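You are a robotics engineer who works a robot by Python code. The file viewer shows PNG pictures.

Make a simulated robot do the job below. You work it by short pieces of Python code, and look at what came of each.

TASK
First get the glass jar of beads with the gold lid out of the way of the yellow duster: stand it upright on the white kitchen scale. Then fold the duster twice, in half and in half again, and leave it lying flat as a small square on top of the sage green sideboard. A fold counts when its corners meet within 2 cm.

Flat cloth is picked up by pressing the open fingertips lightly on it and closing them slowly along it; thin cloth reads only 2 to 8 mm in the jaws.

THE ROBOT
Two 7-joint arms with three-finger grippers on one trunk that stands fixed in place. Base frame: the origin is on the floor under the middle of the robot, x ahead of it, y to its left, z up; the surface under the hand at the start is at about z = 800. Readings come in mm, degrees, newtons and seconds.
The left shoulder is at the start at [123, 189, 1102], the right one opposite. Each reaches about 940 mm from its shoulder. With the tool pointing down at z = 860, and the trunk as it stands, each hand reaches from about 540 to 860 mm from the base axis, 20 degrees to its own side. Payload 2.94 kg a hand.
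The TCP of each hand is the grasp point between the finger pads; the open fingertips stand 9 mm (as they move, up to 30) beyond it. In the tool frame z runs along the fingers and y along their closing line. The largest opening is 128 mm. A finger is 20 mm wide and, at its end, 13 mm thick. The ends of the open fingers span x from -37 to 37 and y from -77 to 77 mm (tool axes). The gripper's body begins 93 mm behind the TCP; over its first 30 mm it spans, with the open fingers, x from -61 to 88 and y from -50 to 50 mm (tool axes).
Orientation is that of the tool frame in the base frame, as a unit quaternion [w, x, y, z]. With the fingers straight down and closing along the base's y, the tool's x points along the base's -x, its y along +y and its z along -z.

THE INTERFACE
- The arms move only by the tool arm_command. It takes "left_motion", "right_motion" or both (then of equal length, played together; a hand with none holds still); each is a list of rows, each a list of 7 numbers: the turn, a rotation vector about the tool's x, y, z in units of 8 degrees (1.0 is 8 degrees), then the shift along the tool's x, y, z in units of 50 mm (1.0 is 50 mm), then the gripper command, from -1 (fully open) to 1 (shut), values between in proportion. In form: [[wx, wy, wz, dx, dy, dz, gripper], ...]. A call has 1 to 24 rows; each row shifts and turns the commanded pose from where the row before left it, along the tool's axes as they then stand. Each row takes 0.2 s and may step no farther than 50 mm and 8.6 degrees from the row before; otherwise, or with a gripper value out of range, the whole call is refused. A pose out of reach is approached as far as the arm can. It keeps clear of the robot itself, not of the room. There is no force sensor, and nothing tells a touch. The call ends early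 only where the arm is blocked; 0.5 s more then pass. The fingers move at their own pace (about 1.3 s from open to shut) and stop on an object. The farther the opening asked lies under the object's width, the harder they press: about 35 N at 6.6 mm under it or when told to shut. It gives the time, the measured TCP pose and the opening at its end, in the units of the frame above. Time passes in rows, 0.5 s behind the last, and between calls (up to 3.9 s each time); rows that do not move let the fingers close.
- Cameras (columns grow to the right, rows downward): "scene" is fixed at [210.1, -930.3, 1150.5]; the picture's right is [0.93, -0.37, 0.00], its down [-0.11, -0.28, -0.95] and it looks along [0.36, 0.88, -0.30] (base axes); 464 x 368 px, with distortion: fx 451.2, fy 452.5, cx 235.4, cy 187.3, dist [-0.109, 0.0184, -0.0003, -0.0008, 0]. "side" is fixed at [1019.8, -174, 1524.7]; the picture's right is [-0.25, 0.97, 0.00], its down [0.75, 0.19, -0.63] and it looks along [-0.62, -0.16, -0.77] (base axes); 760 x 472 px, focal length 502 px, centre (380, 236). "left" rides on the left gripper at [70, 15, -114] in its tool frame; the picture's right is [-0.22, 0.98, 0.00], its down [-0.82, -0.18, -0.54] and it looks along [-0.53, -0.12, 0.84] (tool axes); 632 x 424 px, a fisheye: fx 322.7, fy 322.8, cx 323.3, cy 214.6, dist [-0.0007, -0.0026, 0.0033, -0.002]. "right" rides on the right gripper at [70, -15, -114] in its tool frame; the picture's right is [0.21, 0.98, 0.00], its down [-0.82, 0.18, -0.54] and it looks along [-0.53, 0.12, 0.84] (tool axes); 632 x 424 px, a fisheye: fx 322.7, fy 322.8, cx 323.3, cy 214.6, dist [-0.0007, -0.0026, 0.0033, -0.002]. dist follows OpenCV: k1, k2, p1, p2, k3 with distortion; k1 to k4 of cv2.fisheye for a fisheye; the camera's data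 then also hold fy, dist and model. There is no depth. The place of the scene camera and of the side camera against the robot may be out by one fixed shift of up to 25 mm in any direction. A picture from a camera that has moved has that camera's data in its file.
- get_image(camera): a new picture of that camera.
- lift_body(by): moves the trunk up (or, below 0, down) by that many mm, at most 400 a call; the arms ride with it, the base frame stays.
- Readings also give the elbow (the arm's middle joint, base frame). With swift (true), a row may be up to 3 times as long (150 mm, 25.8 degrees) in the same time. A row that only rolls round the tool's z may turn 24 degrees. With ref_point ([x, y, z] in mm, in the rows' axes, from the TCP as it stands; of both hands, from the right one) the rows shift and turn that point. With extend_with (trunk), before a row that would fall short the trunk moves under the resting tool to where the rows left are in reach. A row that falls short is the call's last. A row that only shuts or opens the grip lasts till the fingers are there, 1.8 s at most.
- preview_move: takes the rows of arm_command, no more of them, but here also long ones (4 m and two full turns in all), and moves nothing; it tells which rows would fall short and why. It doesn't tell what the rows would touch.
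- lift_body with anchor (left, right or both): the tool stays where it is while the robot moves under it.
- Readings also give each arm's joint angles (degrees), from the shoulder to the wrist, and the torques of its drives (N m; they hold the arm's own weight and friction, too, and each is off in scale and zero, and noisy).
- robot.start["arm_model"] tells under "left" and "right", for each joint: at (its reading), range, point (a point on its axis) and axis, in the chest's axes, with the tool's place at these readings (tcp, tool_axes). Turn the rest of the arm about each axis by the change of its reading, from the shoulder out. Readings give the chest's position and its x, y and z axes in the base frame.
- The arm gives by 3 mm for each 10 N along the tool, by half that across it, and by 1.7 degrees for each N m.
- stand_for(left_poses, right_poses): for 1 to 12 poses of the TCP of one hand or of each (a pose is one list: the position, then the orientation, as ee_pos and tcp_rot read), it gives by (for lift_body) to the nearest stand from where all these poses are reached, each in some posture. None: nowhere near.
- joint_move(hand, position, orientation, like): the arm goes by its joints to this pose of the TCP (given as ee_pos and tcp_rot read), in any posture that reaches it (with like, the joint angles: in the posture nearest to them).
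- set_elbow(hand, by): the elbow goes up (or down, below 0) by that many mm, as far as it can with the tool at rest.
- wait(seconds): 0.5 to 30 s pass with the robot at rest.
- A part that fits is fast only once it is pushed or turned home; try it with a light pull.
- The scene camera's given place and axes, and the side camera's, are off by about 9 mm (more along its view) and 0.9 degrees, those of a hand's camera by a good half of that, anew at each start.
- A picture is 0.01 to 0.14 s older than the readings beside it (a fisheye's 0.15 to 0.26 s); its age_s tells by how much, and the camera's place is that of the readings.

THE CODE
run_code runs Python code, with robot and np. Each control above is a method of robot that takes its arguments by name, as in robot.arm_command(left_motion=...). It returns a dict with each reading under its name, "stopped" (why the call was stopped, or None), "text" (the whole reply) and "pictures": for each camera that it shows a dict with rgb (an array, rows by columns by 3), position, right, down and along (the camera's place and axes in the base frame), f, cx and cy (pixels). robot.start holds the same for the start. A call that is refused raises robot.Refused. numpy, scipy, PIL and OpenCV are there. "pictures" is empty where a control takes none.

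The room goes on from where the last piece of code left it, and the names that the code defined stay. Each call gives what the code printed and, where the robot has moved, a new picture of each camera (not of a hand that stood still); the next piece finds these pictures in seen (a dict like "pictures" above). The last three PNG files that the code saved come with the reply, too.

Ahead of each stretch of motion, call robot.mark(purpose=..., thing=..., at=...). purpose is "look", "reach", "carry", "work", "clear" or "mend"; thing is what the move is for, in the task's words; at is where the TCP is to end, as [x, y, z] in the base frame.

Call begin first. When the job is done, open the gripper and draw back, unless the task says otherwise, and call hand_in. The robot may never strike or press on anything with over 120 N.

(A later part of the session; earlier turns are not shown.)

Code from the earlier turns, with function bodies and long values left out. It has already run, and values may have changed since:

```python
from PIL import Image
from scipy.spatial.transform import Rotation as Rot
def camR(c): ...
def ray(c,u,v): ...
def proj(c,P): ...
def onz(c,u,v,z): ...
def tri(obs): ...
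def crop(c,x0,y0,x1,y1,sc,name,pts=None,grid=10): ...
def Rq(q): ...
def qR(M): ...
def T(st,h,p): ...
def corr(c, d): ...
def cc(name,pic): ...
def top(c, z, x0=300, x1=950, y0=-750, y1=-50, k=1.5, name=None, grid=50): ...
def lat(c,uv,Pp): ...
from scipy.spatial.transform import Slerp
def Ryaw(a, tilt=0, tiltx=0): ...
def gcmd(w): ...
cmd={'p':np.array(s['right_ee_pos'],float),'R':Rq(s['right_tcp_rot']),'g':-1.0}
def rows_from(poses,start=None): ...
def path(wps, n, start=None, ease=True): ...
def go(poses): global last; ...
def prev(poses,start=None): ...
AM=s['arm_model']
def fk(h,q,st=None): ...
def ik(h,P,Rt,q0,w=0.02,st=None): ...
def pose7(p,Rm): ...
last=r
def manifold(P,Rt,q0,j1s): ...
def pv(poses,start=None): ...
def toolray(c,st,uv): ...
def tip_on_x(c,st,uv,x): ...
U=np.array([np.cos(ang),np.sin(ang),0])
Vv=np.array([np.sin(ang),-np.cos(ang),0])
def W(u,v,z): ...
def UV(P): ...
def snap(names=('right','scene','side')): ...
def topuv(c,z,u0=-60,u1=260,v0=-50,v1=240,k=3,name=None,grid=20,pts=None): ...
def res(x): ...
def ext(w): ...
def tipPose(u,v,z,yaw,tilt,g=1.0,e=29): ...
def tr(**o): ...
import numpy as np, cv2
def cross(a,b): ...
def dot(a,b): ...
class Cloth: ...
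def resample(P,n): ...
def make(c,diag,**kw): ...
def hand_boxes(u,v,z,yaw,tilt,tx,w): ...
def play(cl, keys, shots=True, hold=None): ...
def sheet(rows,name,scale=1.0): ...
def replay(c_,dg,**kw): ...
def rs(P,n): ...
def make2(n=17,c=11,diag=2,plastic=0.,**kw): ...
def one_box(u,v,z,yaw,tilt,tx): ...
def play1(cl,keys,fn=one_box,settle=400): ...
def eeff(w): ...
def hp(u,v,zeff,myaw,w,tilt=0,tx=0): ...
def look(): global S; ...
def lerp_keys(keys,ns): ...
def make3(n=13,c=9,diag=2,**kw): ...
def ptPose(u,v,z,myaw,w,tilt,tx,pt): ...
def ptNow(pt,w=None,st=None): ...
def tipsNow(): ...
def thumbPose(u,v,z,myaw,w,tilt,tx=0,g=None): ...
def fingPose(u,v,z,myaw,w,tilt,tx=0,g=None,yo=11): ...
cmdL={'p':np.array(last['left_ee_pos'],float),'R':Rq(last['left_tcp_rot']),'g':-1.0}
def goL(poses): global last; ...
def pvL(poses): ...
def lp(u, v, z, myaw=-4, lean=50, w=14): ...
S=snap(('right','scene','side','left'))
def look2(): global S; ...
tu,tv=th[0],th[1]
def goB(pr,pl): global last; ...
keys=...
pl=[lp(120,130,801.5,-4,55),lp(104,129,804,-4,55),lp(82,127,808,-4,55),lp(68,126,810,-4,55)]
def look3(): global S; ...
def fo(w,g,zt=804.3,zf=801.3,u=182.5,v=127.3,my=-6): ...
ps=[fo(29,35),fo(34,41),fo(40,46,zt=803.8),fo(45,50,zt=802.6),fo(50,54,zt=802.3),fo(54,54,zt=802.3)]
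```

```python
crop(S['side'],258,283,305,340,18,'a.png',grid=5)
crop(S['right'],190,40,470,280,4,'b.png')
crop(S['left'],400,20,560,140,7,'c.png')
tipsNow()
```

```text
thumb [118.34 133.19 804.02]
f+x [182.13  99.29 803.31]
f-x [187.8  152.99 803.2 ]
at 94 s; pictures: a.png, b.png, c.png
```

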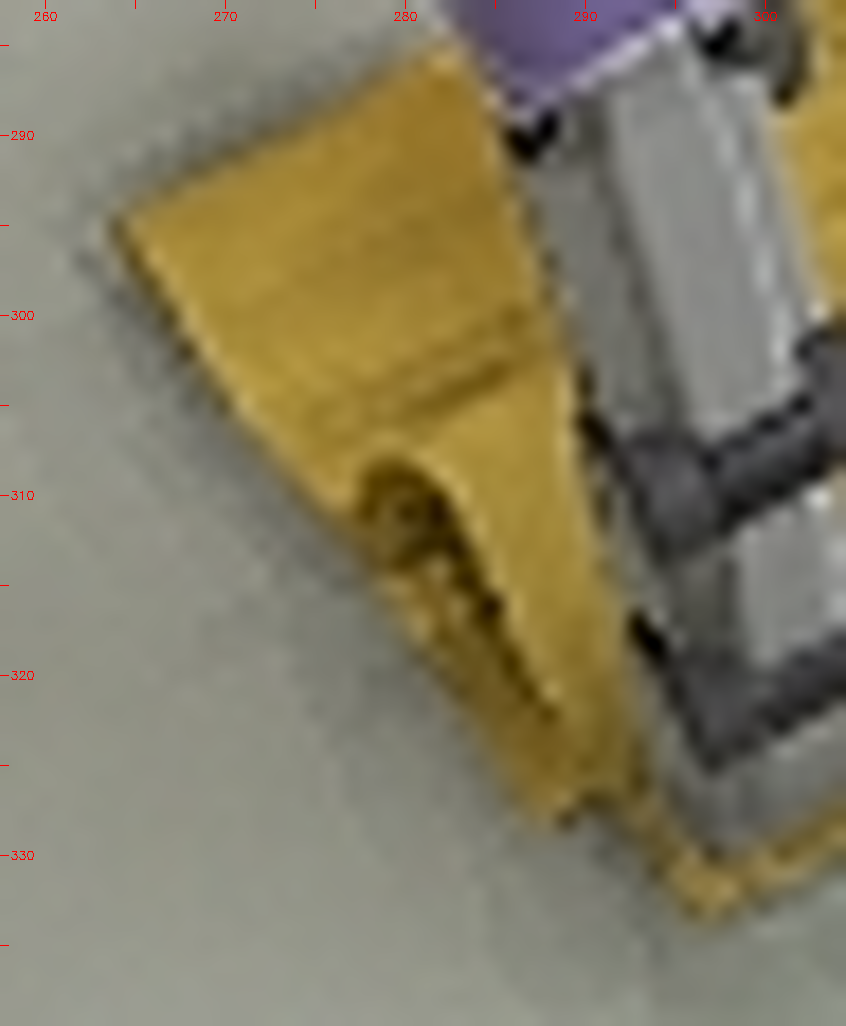

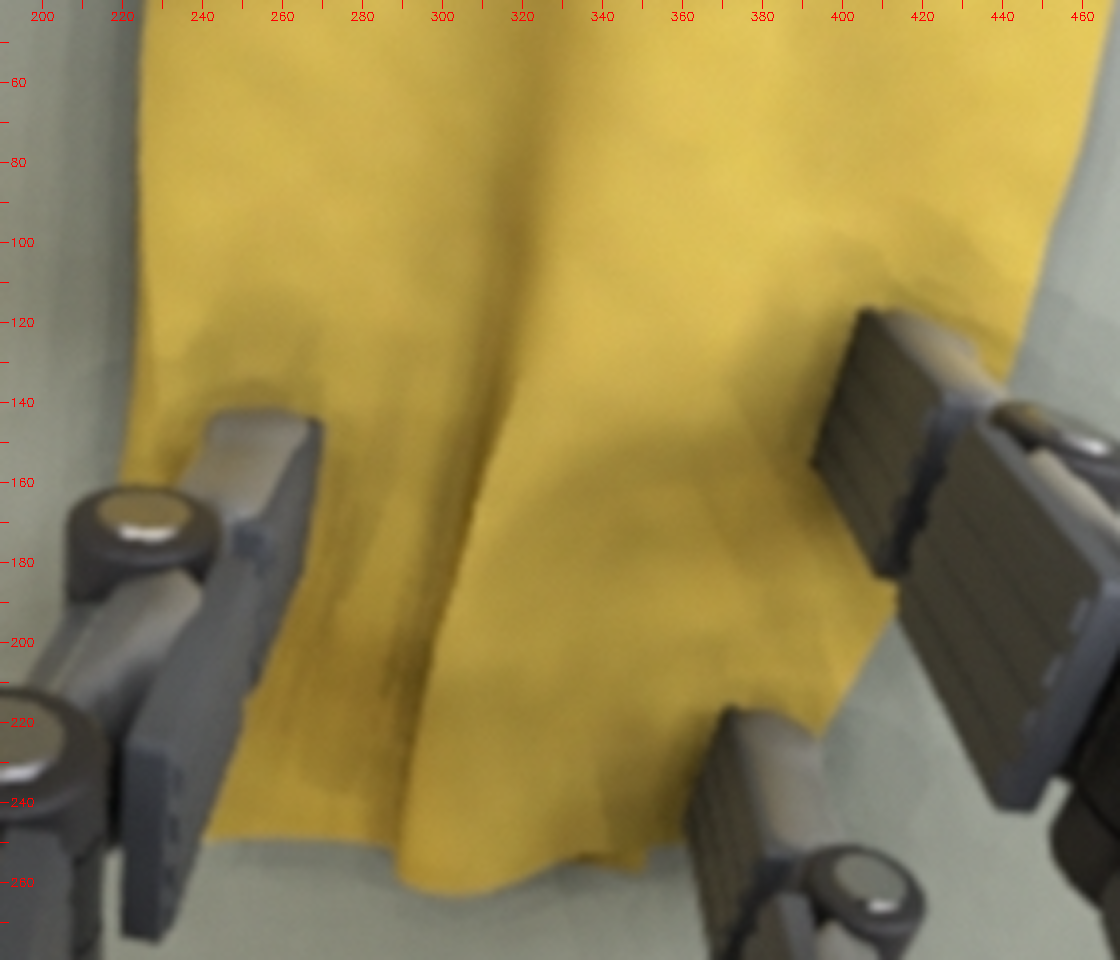

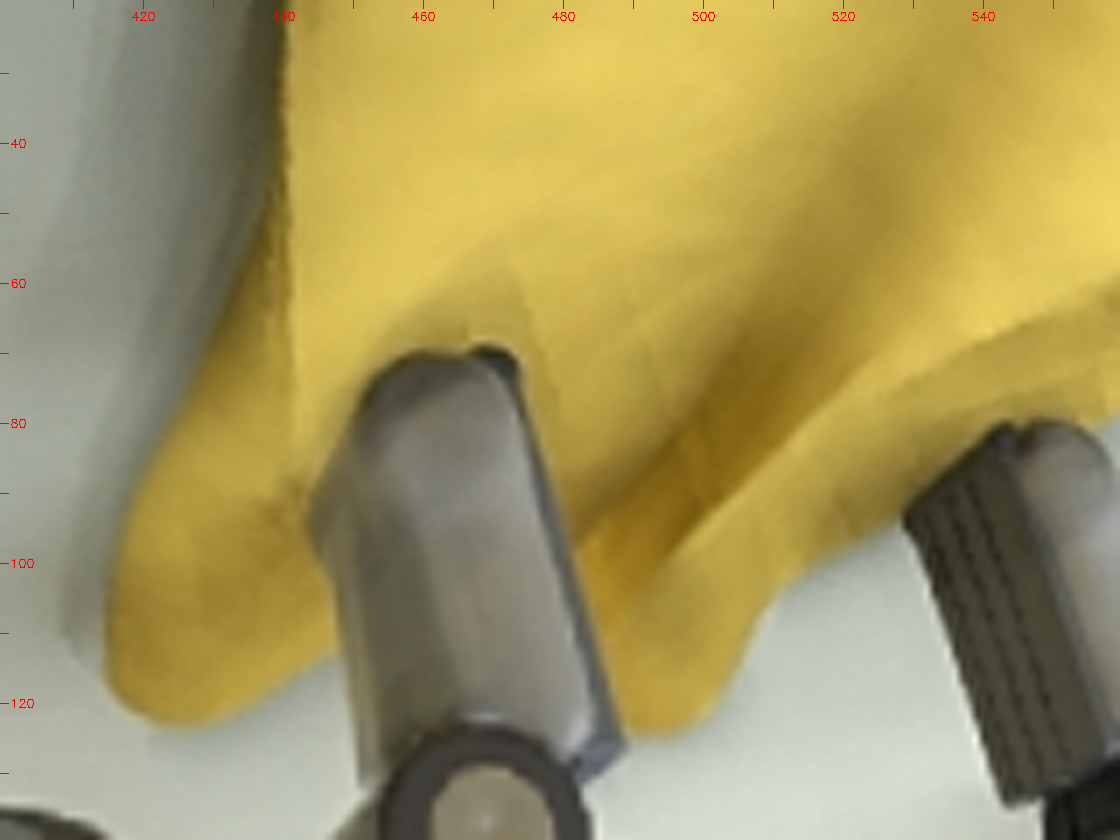

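```python
ps=[fo(54,59,zt=803.0),fo(58,64,zt=803.3),fo(63,68,zt=803.3),fo(68,68,zt=803.0)]
robot.mark(purpose='mend',thing='yellow duster',at=list(map(float,ps[-1][0])))
go(ps); look3(); tipsNow()
```

```text
t 94.8 pos [620.9, -394.4, 829.1] err [-0.14 -0.82  0.53] rot err [-0.15 -0.04 -0.14] w 68.4 stopped None
  joints [-42.4, 134.5, 56.1, 79.7, 114.6, -66.5, 58.6] tq [13.88, -0.59, 7.98, -3.01, -0.08, -0.22, -0.12] elbow [319.1, -457.9, 1195.3] chest [73.3, 0.5, 1095.9]
thumb [103.67 136.14 803.48]
f+x [181.7  100.59 801.92]
f-x [187.47 154.28 801.95]
at 95 s; pictures: scene, right, side, a.png, b.png, c.png
```

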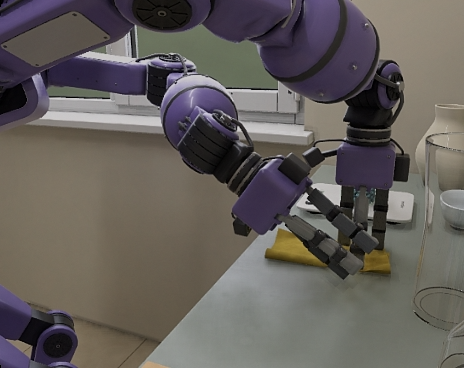

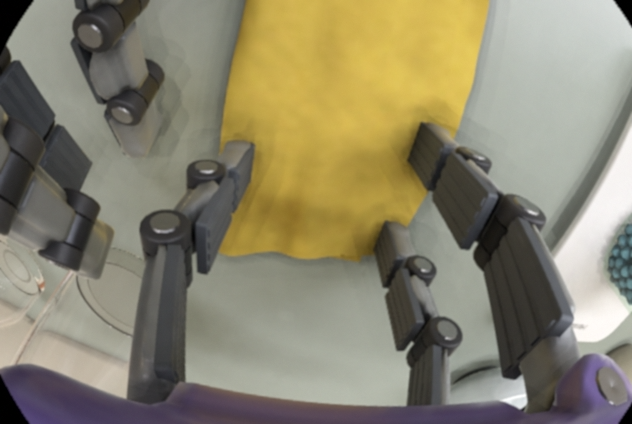

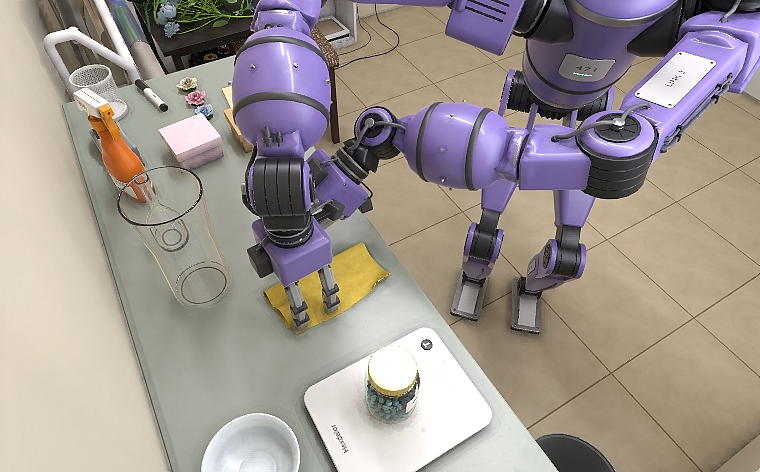

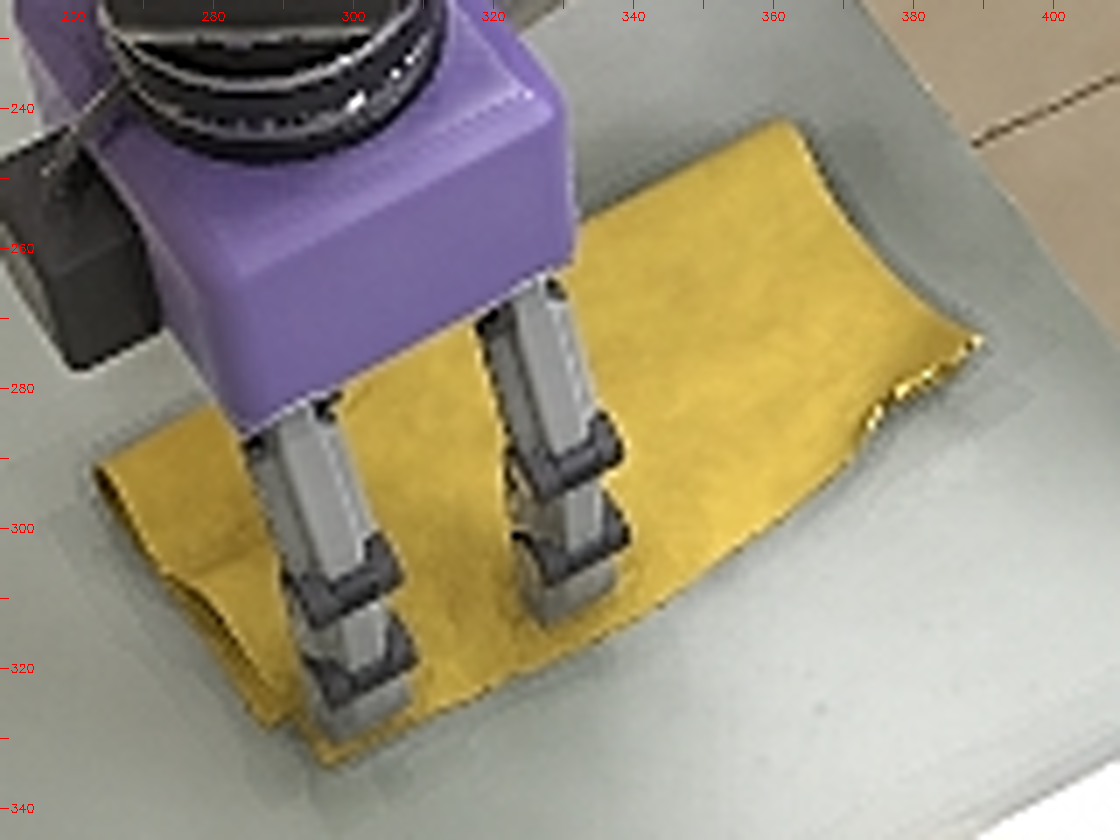

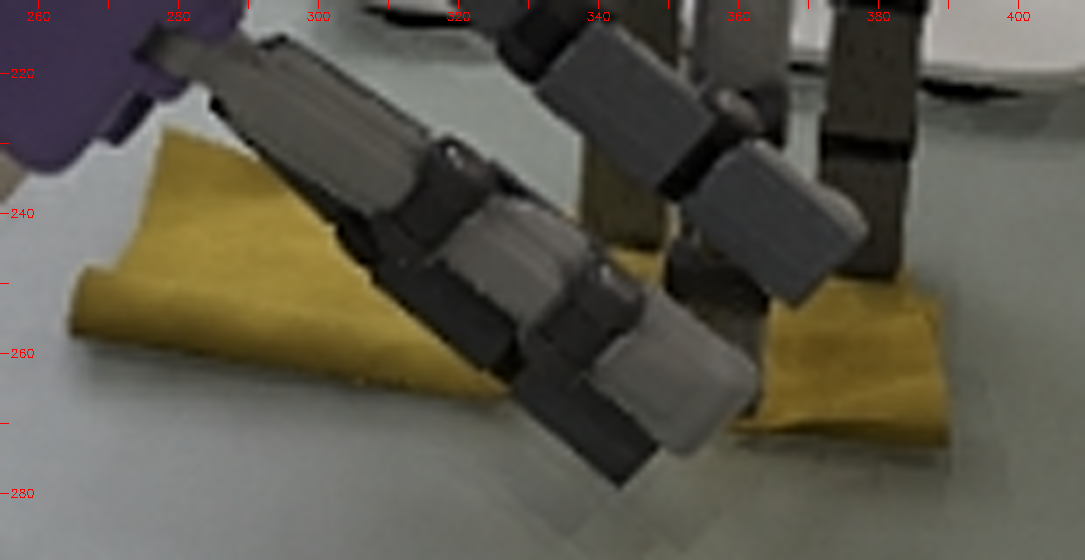

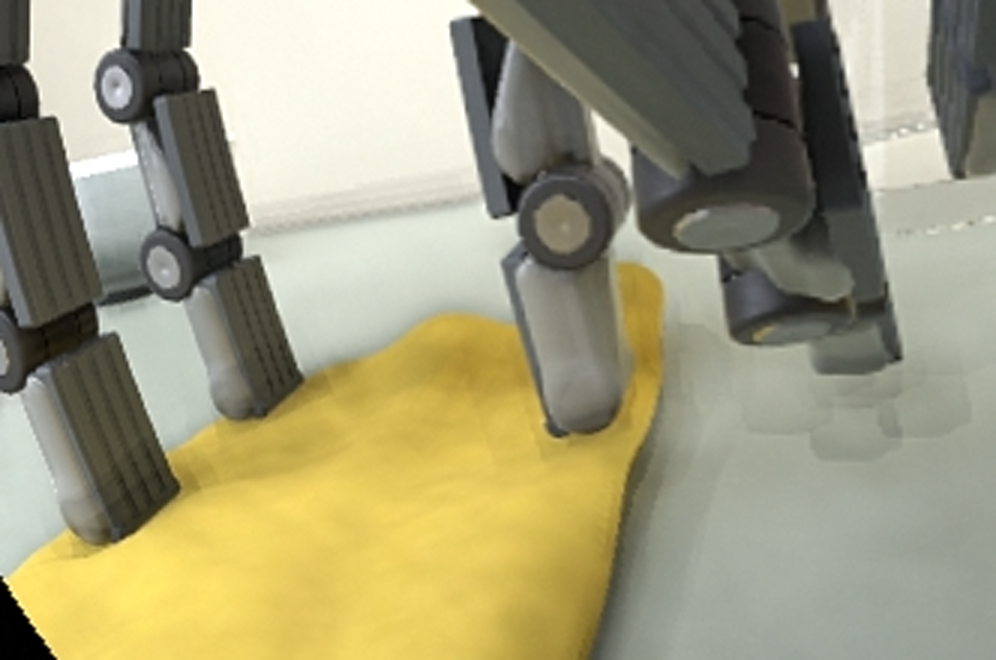

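```python
crop(S['side'],345,232,400,300,14,'a.png',grid=5)
topuv(S['side'],803,u0=60,u1=240,v0=-50,v1=200,k=4,name='b.png')
crop(S['scene'],258,220,305,270,16,'c.png',grid=5)
for h in ('left','right'):
    print(h,[j['range'] for j in robot.start['arm_model'][h]['joints']] if 'joints' in robot.start['arm_model'][h] else robot.start['arm_model'][h].keys())
print('A',tr(side=(389.5,273),scene=(277.8,228)))
print('foldnear',tr(side=(361.5,241.5),scene=(266,248.5)))
print('foldfar',tr(side=(262.8,291),scene=(389,263)))
```

```text
left dict_keys(['at', 'range', 'point', 'axis', 'slides', 'tcp', 'tool_axes'])
right dict_keys(['at', 'range', 'point', 'axis', 'slides', 'tcp', 'tool_axes'])
A (array([173.54, -12.66, 817.16]), [0.2, 0.2])
foldnear (array([ 91.38,  -2.42, 816.51]), [0.3, 0.3])
foldfar (array([109.51, 183.58, 819.09]), [1.6, 1.6])
at 95 s; pictures: a.png, b.png, c.png
```

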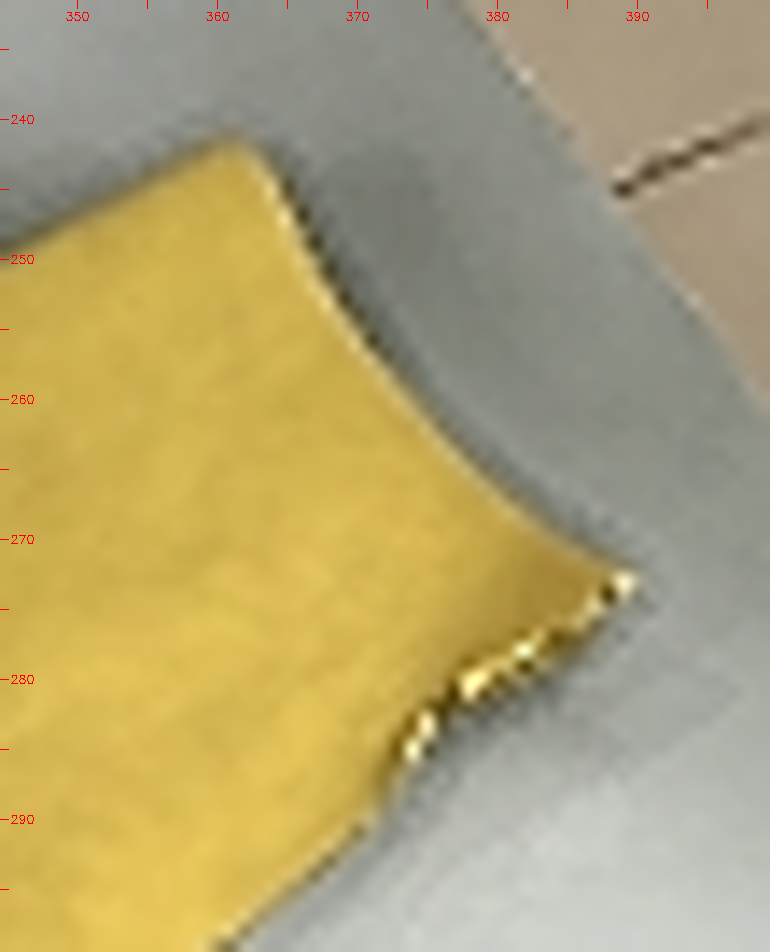

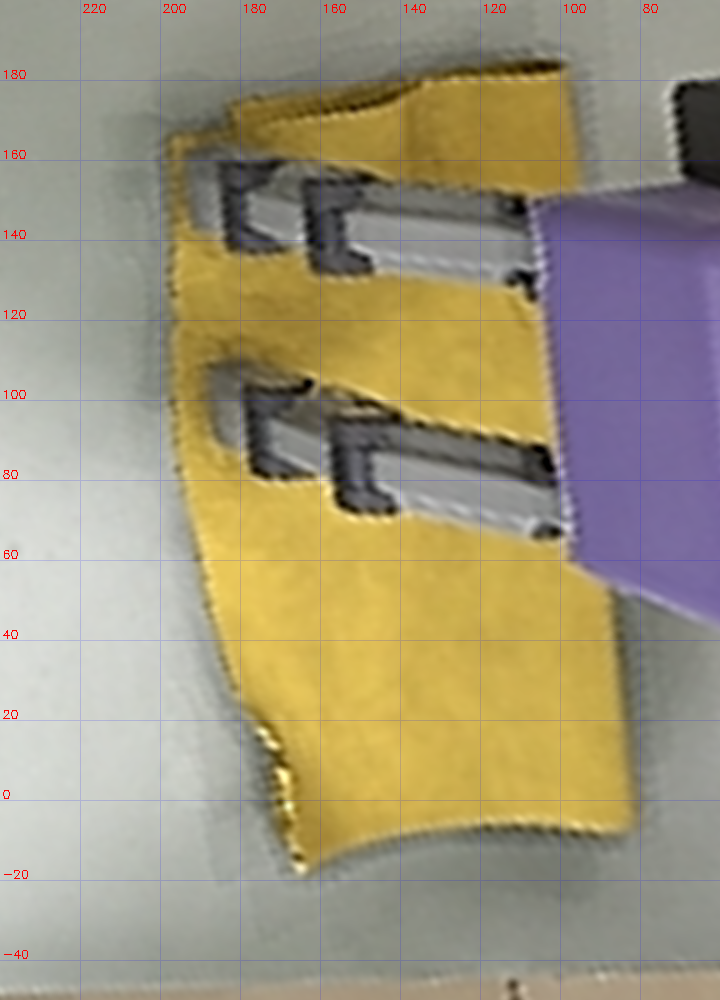

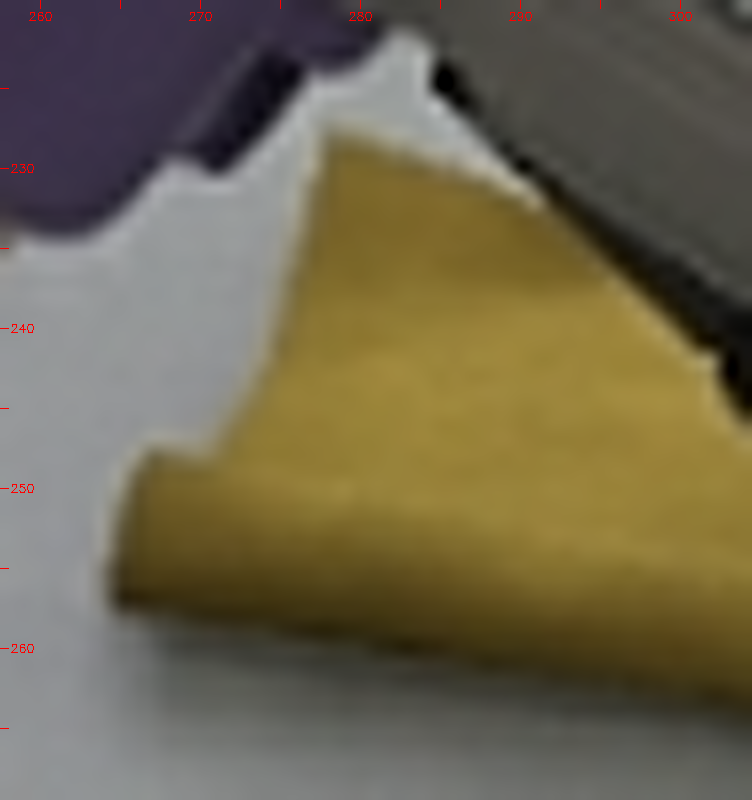

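```python
print(np.array(AM['left']['range']).tolist(), np.array(AM['right']['range']).tolist())
def padL(u,v,z,pitch=30,myaw=90,w=0,g=None):
    Rm=Ryaw(-myaw-47,-(90-pitch),0)
    return (W(u,v,z)-eeff(w)*Rm[:,2],Rm,gcmd(w) if g is None else g)
p=padL(145,-75,830); print([ (np.round([a@U,a@Vv,a[2]],2)) for a in p[1].T], eeff(0))
qL=np.array(last['left_joint angles']); qR=np.array(last['right_joint angles'])
for a in [(145,-75,830,30),(145,-52,785,30),(145,-20,850,30),(145,30,875,30),(145,80,855,40),(145,100,815,50)]:
    p=padL(*a); q,e=ik('left',p[0],p[1],qL,st=last); print(a,np.round(q),round(e,2))
    p=padL(*a,myaw=-90); Rm=Ryaw(90-47,(90-a[3]),0); q,e=ik('left',W(*a[:3])-eeff(0)*Rm[:,2],Rm,qL,st=last); print('   other roll',np.round(q),round(e,2))
for my in (-6,-50,-96):
    p=hp(145,50,803,my,50); q,e=ik('right',p[0],p[1],qR,st=last); print(my,np.round(q),round(e,2))
```

```text
[[-66.0, 170.0], [-23.0, 147.0], [-147.0, 147.0], [2.0, 144.0], [-164.0, 164.0], [-115.0, 115.0], [-172.0, 172.0]] [[-66.0, 170.0], [-23.0, 147.0], [-147.0, 147.0], [2.0, 144.0], [-164.0, 164.0], [-115.0, 115.0], [-172.0, 172.0]]
[array([ 1., -0.,  0.]), array([0.  , 0.5 , 0.87]), array([ 0.  ,  0.87, -0.5 ])] 27.0
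(145, -75, 830, 30) [ 150.   19. -125.  128.    8.  -67.   49.] 0.01
   other roll [ 69.  19. -55. 128.   3. -79. 130.] 0.01
(145, -52, 785, 30) [ 145.   14. -128.  120.    5.  -65.   50.] 0.01
   other roll [ 66.  18. -57. 121.   0. -71. 129.] 0.01
(145, -20, 850, 30) [ 152.   19. -122.  120.   13.  -57.   45.] 0.01
   other roll [ 76.  15. -53. 119.   7. -78. 130.] 0.01
(145, 30, 875, 30) [ 154.   18. -121.  111.   18.  -49.   42.] 0.01
   other roll [ 83.  12. -52. 111.  11. -76. 130.] 0.01
(145, 80, 855, 40) [ 162.    7. -129.   95.   33.  -26.   41.] 0.01
   other roll [ 95.  10. -54.  95.  24. -75. 132.] 0.01
(145, 100, 815, 50) [ 138.   13. -104.   81.   64.  -41.  -18.] 0.03
   other roll [102.   7. -58.  81.  36. -73. 130.] 0.01
-6 [-38. 129.  56.  99. 107. -65.  74.] 0.01
-50 [-39. 129.  58.  99. 106. -66.  30.] 0.0
-96 [-41. 128.  61.  99. 106. -66. -16.] 0.01
at 95 s; pictures: none, as the robot has not moved
```

```python
end=padL(145,-78,826,30)
sl=Slerp([0,1],Rot.from_matrix([cmdL['R'],end[1]]))
wps=[(W(62,60,878),sl(0.28).as_matrix(),0.9),(W(100,-35,876),sl(0.66).as_matrix(),1.0),end]
ps=path(wps,16,start=cmdL)
rw=np.array(rows_from(ps,cmdL)); print(np.linalg.norm(rw[:,:3],axis=1).max()*8)
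for p in ps[::2]:
    print(UV(p[0]),[np.round(UV(p[0]+p[1]@np.array([x,y,28]))[2]) for x in (-37,37) for y in (-10,19)])
print(pvL(ps))
```

```text
7.16605480149693
[ 49.9  116.65 859.81] [np.float64(874.0), np.float64(875.0), np.float64(813.0), np.float64(814.0)]
[ 53.88  92.69 870.79] [np.float64(883.0), np.float64(888.0), np.float64(823.0), np.float64(829.0)]
[ 61.72  60.94 877.99] [np.float64(887.0), np.float64(897.0), np.float64(831.0), np.float64(842.0)]
[ 74.1   22.88 877.7 ] [np.float64(882.0), np.float64(897.0), np.float64(833.0), np.float64(848.0)]
[ 90.31 -16.74 876.74] [np.float64(874.0), np.float64(894.0), np.float64(836.0), np.float64(856.0)]
[108.88 -49.81 873.25] [np.float64(864.0), np.float64(887.0), np.float64(838.0), np.float64(861.0)]
[126.03 -76.52 859.54] [np.float64(844.0), np.float64(868.0), np.float64(830.0), np.float64(855.0)]
[139.97 -95.34 844.82] [np.float64(824.0), np.float64(849.0), np.float64(820.0), np.float64(846.0)]
every row is in reach
at 95 s; pictures: scene, side
```

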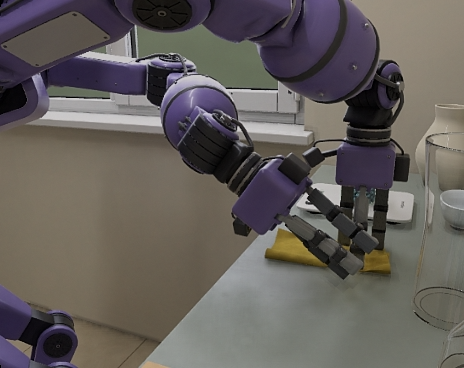

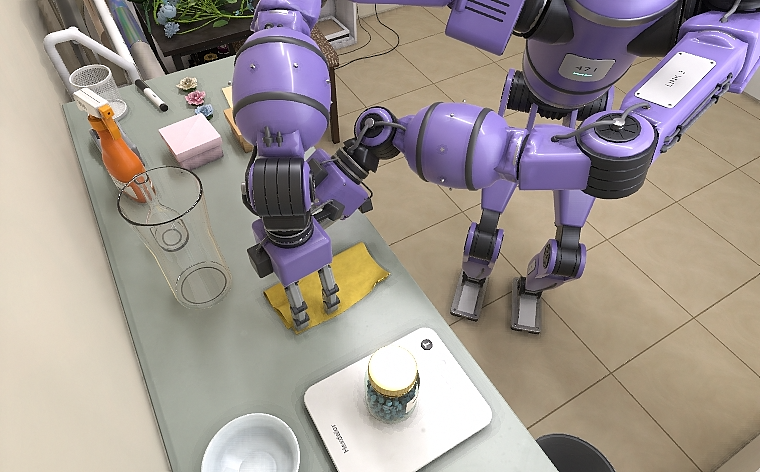

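```python
robot.mark(purpose='reach',thing='yellow duster',at=list(map(float,end[0])))
goL(ps)
S=snap(('right','scene','side','left'))
Image.fromarray(cv2.resize(np.ascontiguousarray(S['left']['rgb']),None,fx=2,fy=2,interpolation=cv2.INTER_CUBIC)).save('a.png')
crop(S['scene'],255,215,410,290,7,'b.png')
```

```text
t 98.5 L pos [462.4, -224.9, 837.9] err [ 0.2  -1.24 -1.6 ] rot err [-0.06 -0.08  0.02] w 0.0 stopped None
  joints [144.1, 22.2, -121.3, 128.5, 7.6, -68.0, 41.7] tq [19.58, 8.79, 6.93, -0.52, -0.95, -1.31, 0.24] elbow [463.5, 106.2, 1206.0] chest [73.5, 0.6, 1094.7] R err [-0.44 -0.92  0.43]
at 101 s; pictures: scene, left, side, a.png, b.png
```

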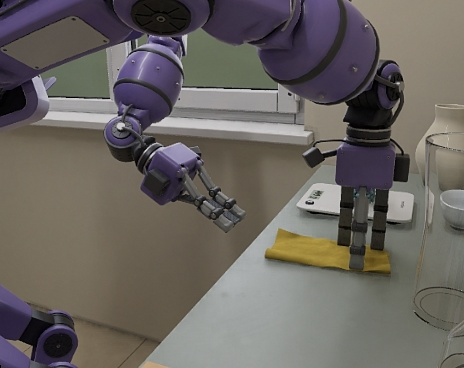

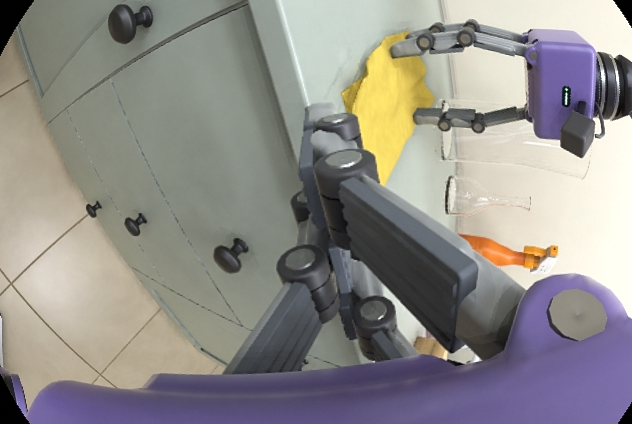

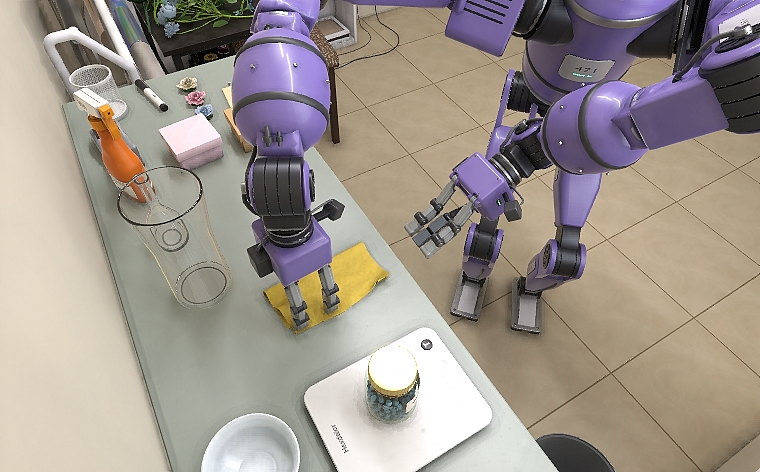

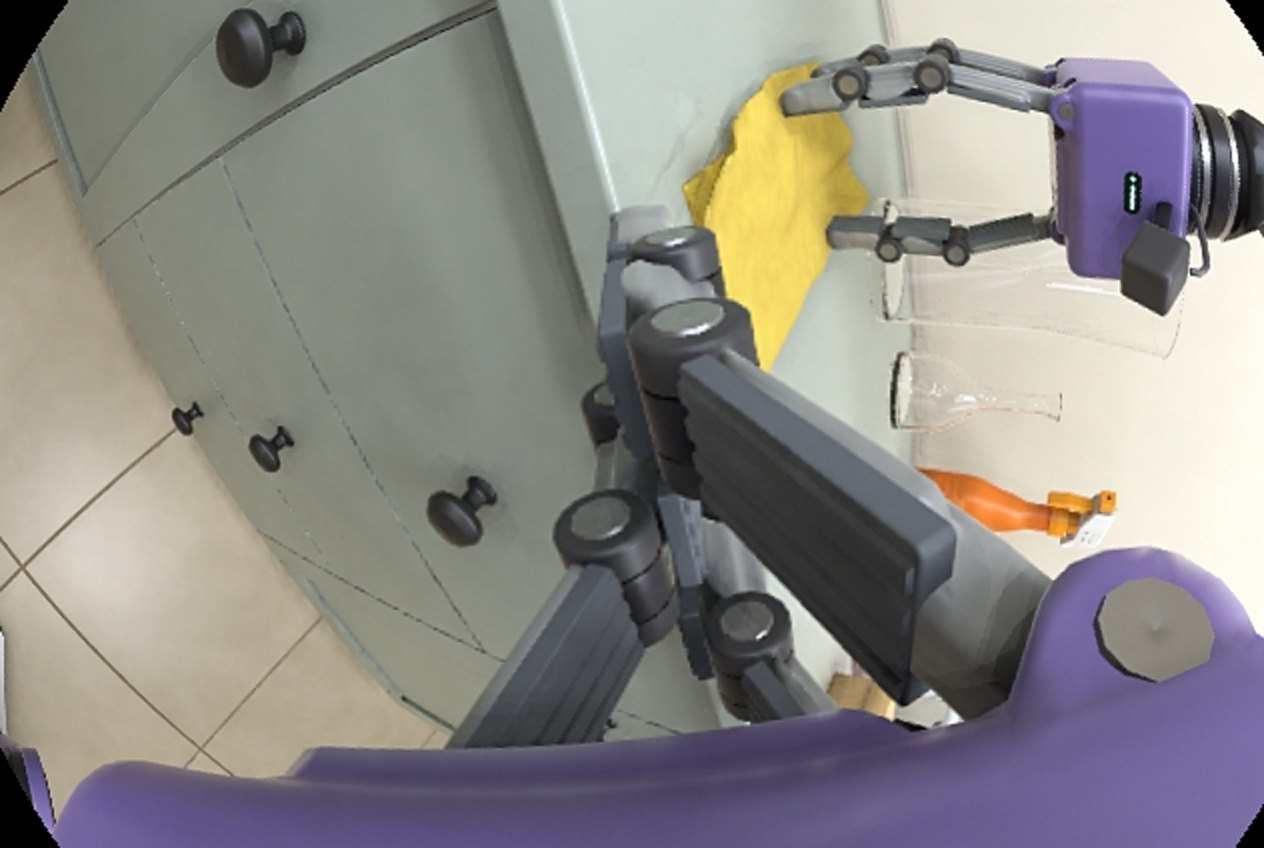

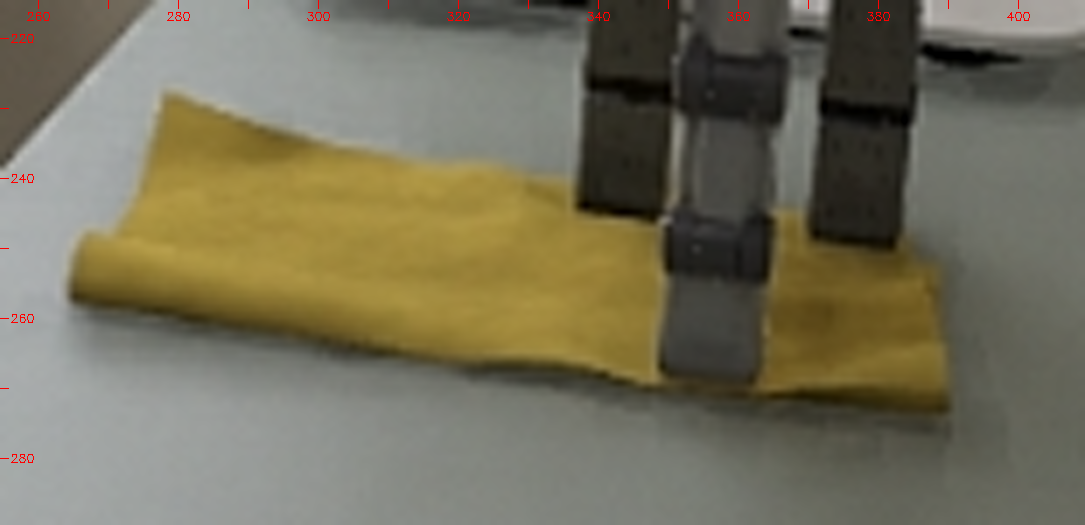

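```python
crop(S['left'],325,20,445,130,9,'a.png',grid=5)
crop(S['side'],355,255,400,300,18,'b.png',grid=5)
for z in (801,804,807): print(z,UV(onz(S['left'],341.5,93.5,z)))
print(proj(S['left'],np.array([W(173.5,-12.7,817),W(196.5,164.5,803),W(180,20,803)])))
for px in [(306,80),(296,40),(284,0)]: print('edge',UV(onz(S['left'],*px,799)))
```

```text
801 [168.84 -13.65 801.  ]
804 [170.1  -18.93 804.  ]
807 [171.37 -24.22 807.  ]
[[363.41  84.34]
 [411.53  29.09]
 [361.98  66.43]]
edge [186.18 -45.5  799.  ]
edge [209.42 -45.54 799.  ]
edge [232.71 -47.15 799.  ]
at 101 s; pictures: a.png, b.png
```

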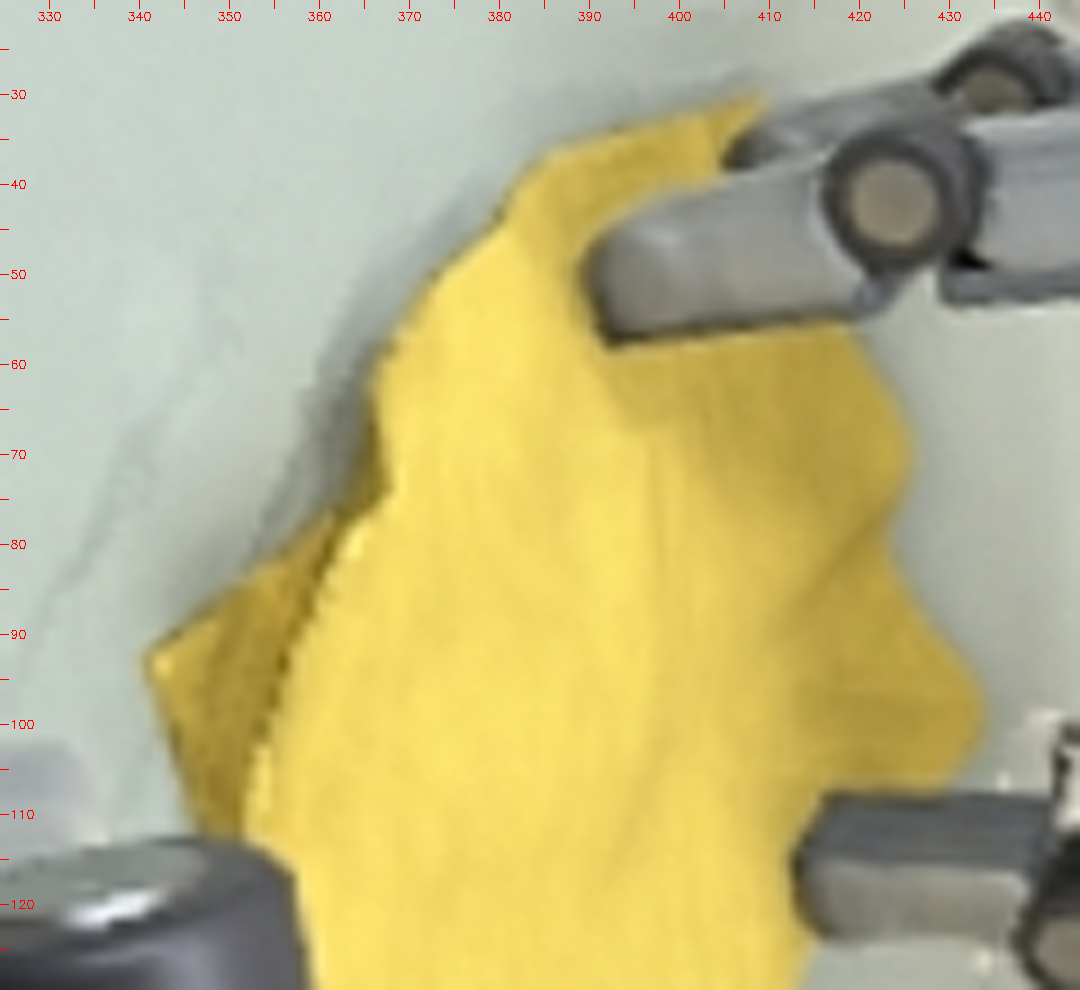

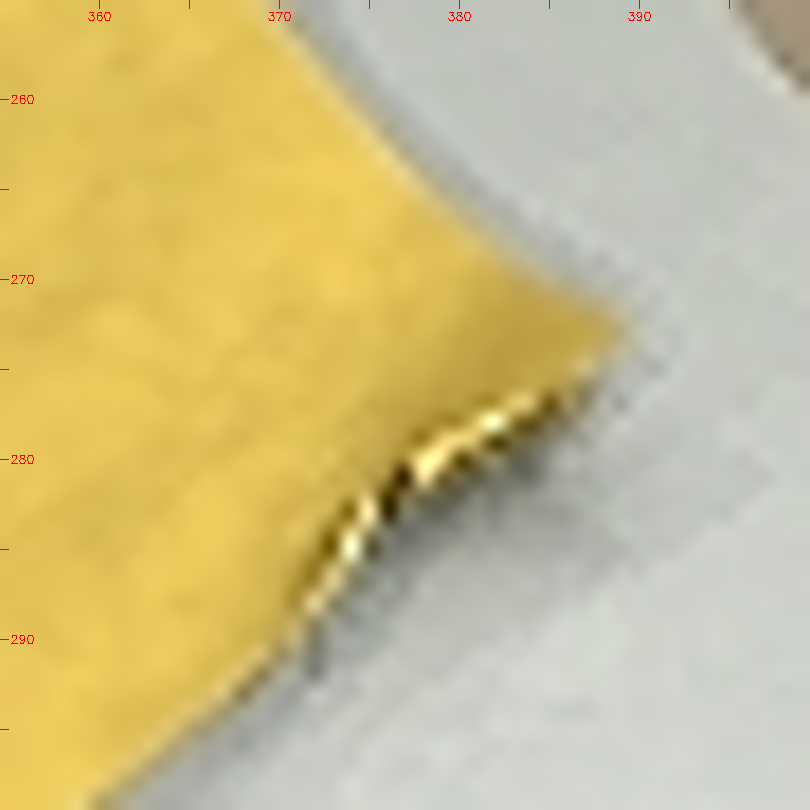

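```python
ps=path([padL(160,-15,836,35),padL(170,26,826,40),padL(171,32,812.5,40)],7,start=cmdL)
ps+= [padL(171-6*k/6,32-57*k/6,811,40) for k in range(1,7)]
st=dict(p=ps[-1][0],R=ps[-1][1],g=ps[-1][2])
ps+=path([padL(158,-58,812,36),padL(140,-92,806,30)],4,start=st,ease=False)
rw=np.array(rows_from(ps,cmdL)); print(np.linalg.norm(rw[:,:3],axis=1).max()*8,np.linalg.norm(rw[:,3:6],axis=1).max()*50)
robot.mark(purpose='work',thing='yellow duster',at=list(map(float,ps[-1][0])))
goL(ps)
def look4():
    global S
    S=snap(('right','scene','side','left'))
    topuv(S['side'],803,u0=60,u1=240,v0=-90,v1=200,k=3.5,name='a.png')
    crop(S['scene'],215,190,410,290,6,'b.png')
    im=cv2.resize(np.ascontiguousarray(S['left']['rgb'][0:240,270:520]),None,fx=4,fy=4,interpolation=cv2.INTER_CUBIC); Image.fromarray(np.ascontiguousarray(np.rot90(im))).save('c.png')
look4()
```

```text
2.7334205674178365 22.637189274765447
t 106.1 L pos [448.9, -220.3, 818.9] err [-0.1  -3.47 -0.6 ] rot err [0.23 0.1  0.17] w 0.0 stopped None
  joints [141.2, 20.1, -122.3, 128.8, 5.9, -71.7, 42.0] tq [18.51, 8.5, 7.38, 0.62, -1.0, -1.24, 0.18] elbow [466.5, 98.8, 1182.1] chest [71.5, 0.5, 1096.9] R err [-0.54 -0.92  0.23]
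at 109 s; pictures: scene, left, side, a.png, b.png, c.png
```

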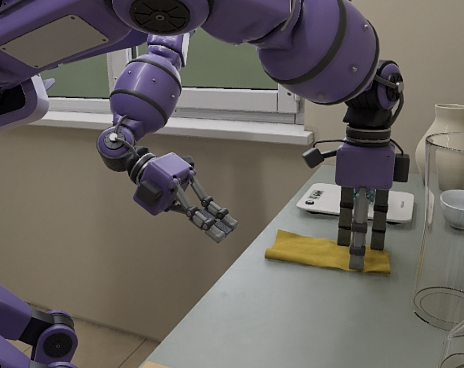

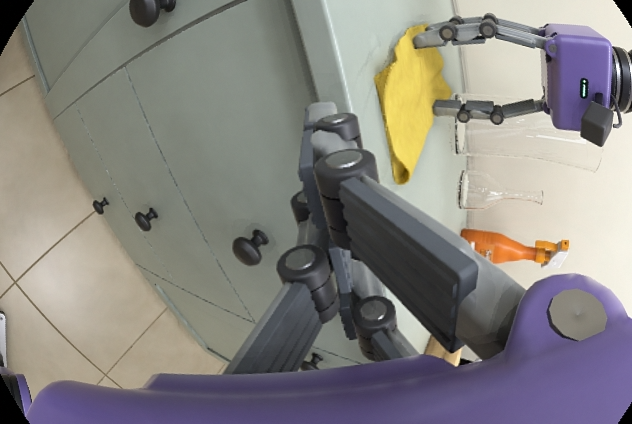

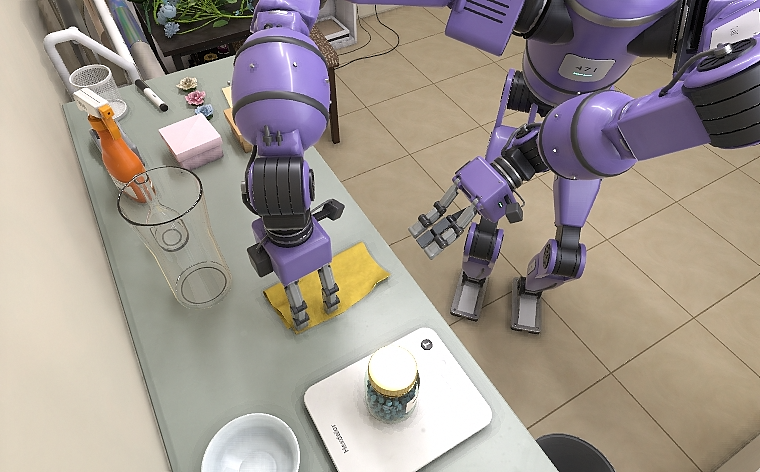

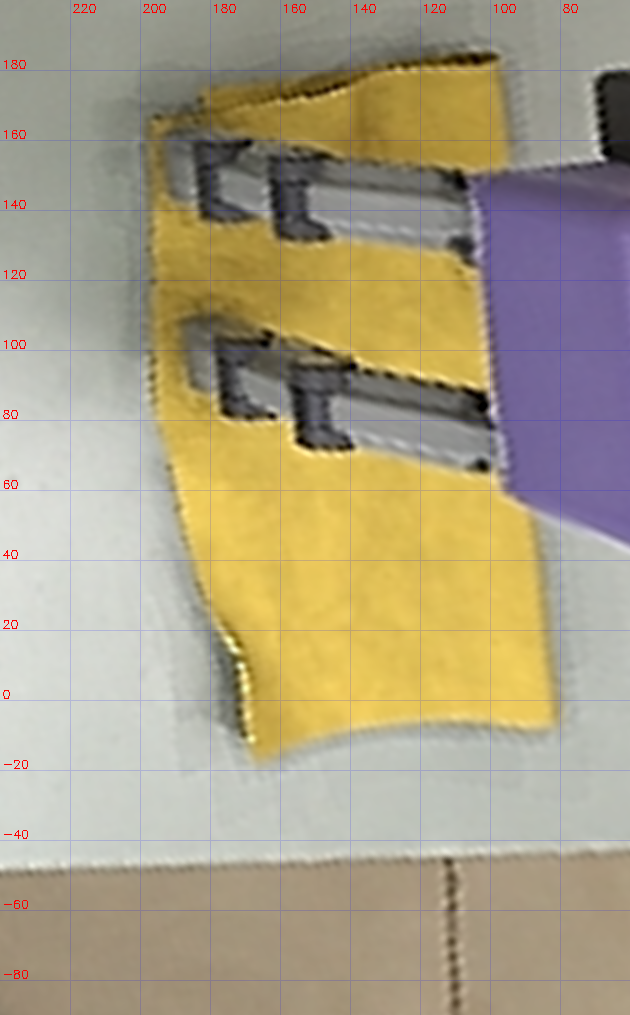

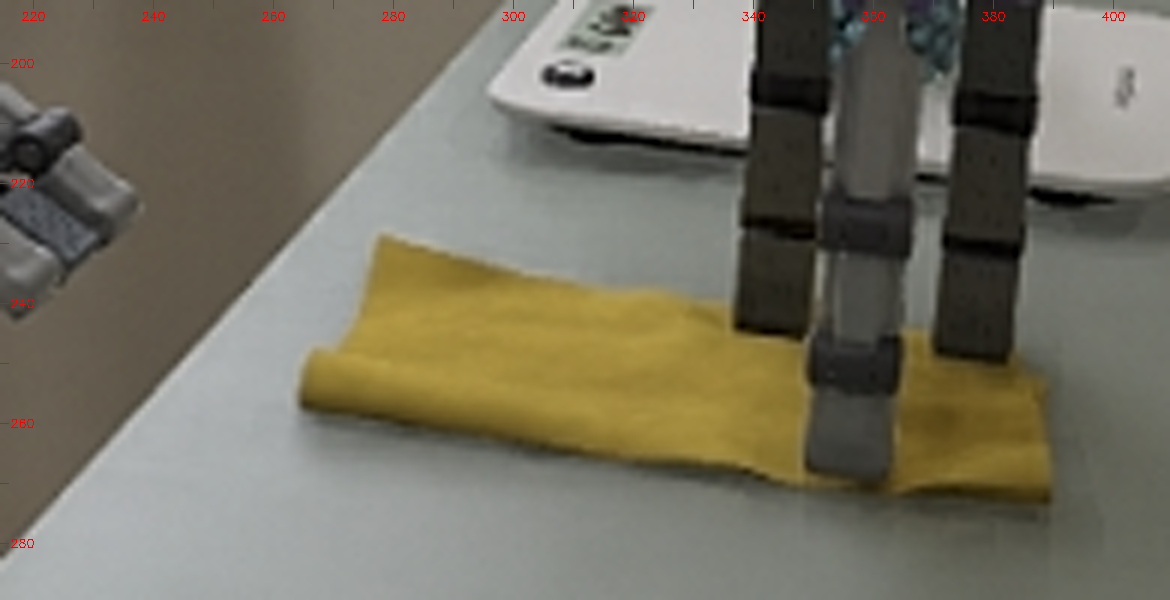

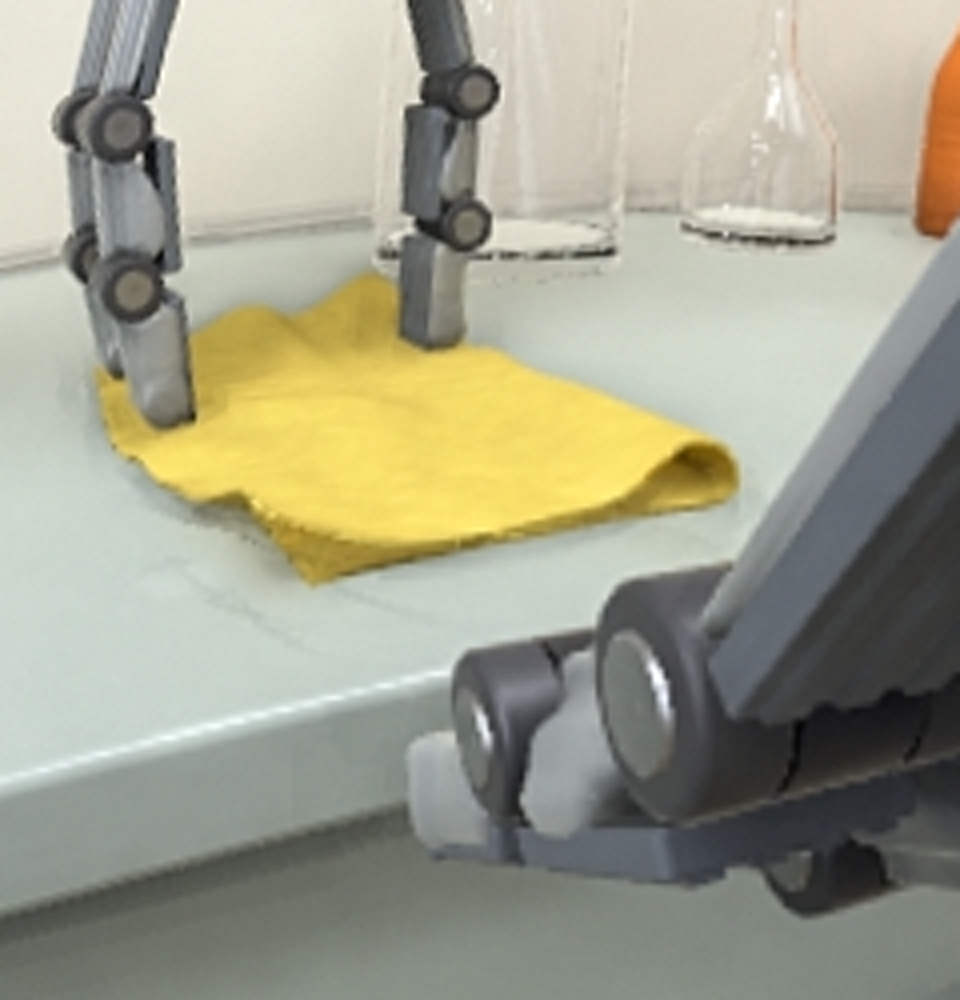

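```python
def rotabout(p,c,a):
    a=np.radians(a); d=np.array(p)-c; return c+np.array([d[0]*np.cos(a)-d[1]*np.sin(a),d[0]*np.sin(a)+d[1]*np.cos(a)])
c0=np.array([150.,130.]); ps=[fo(68,68,zt=802.2,zf=801.0)]
n=9
for k in range(1,n+1):
    q=k/n; q=0.45*q+0.55*(3*q*q-2*q**3)
    f=rotabout((182.5,127.3),c0,3*q)+np.array([0,-66*q])
    ps.append(fo(68,68,zt=802.2,zf=801.0,u=f[0],v=f[1],my=-6+3*q))
robot.mark(purpose='work',thing='yellow duster',at=list(map(float,ps[-1][0])))
go(ps); look4(); tipsNow(); print(np.array(last['left_ee_pos'])-cmdL['p'])
```

```text
t 111.8 pos [575.5, -346.9, 830.0] err [-0.2  -1.61  1.96] rot err [-0.39 -0.32  0.05] w 68.7 stopped None
  joints [-38.7, 130.0, 56.3, 95.5, 107.9, -64.9, 74.6] tq [11.3, 2.1, 7.49, -1.34, 0.44, -0.34, -0.07] elbow [294.7, -471.9, 1204.3] chest [71.6, 0.5, 1096.9]
thumb [102.8   68.28 803.99]
f+x [183.    37.11 803.15]
f-x [185.78  91.04 803.45]
[ 0.   -3.47 -0.8 ]
at 114 s; pictures: scene, right, side, a.png, b.png, c.png
```

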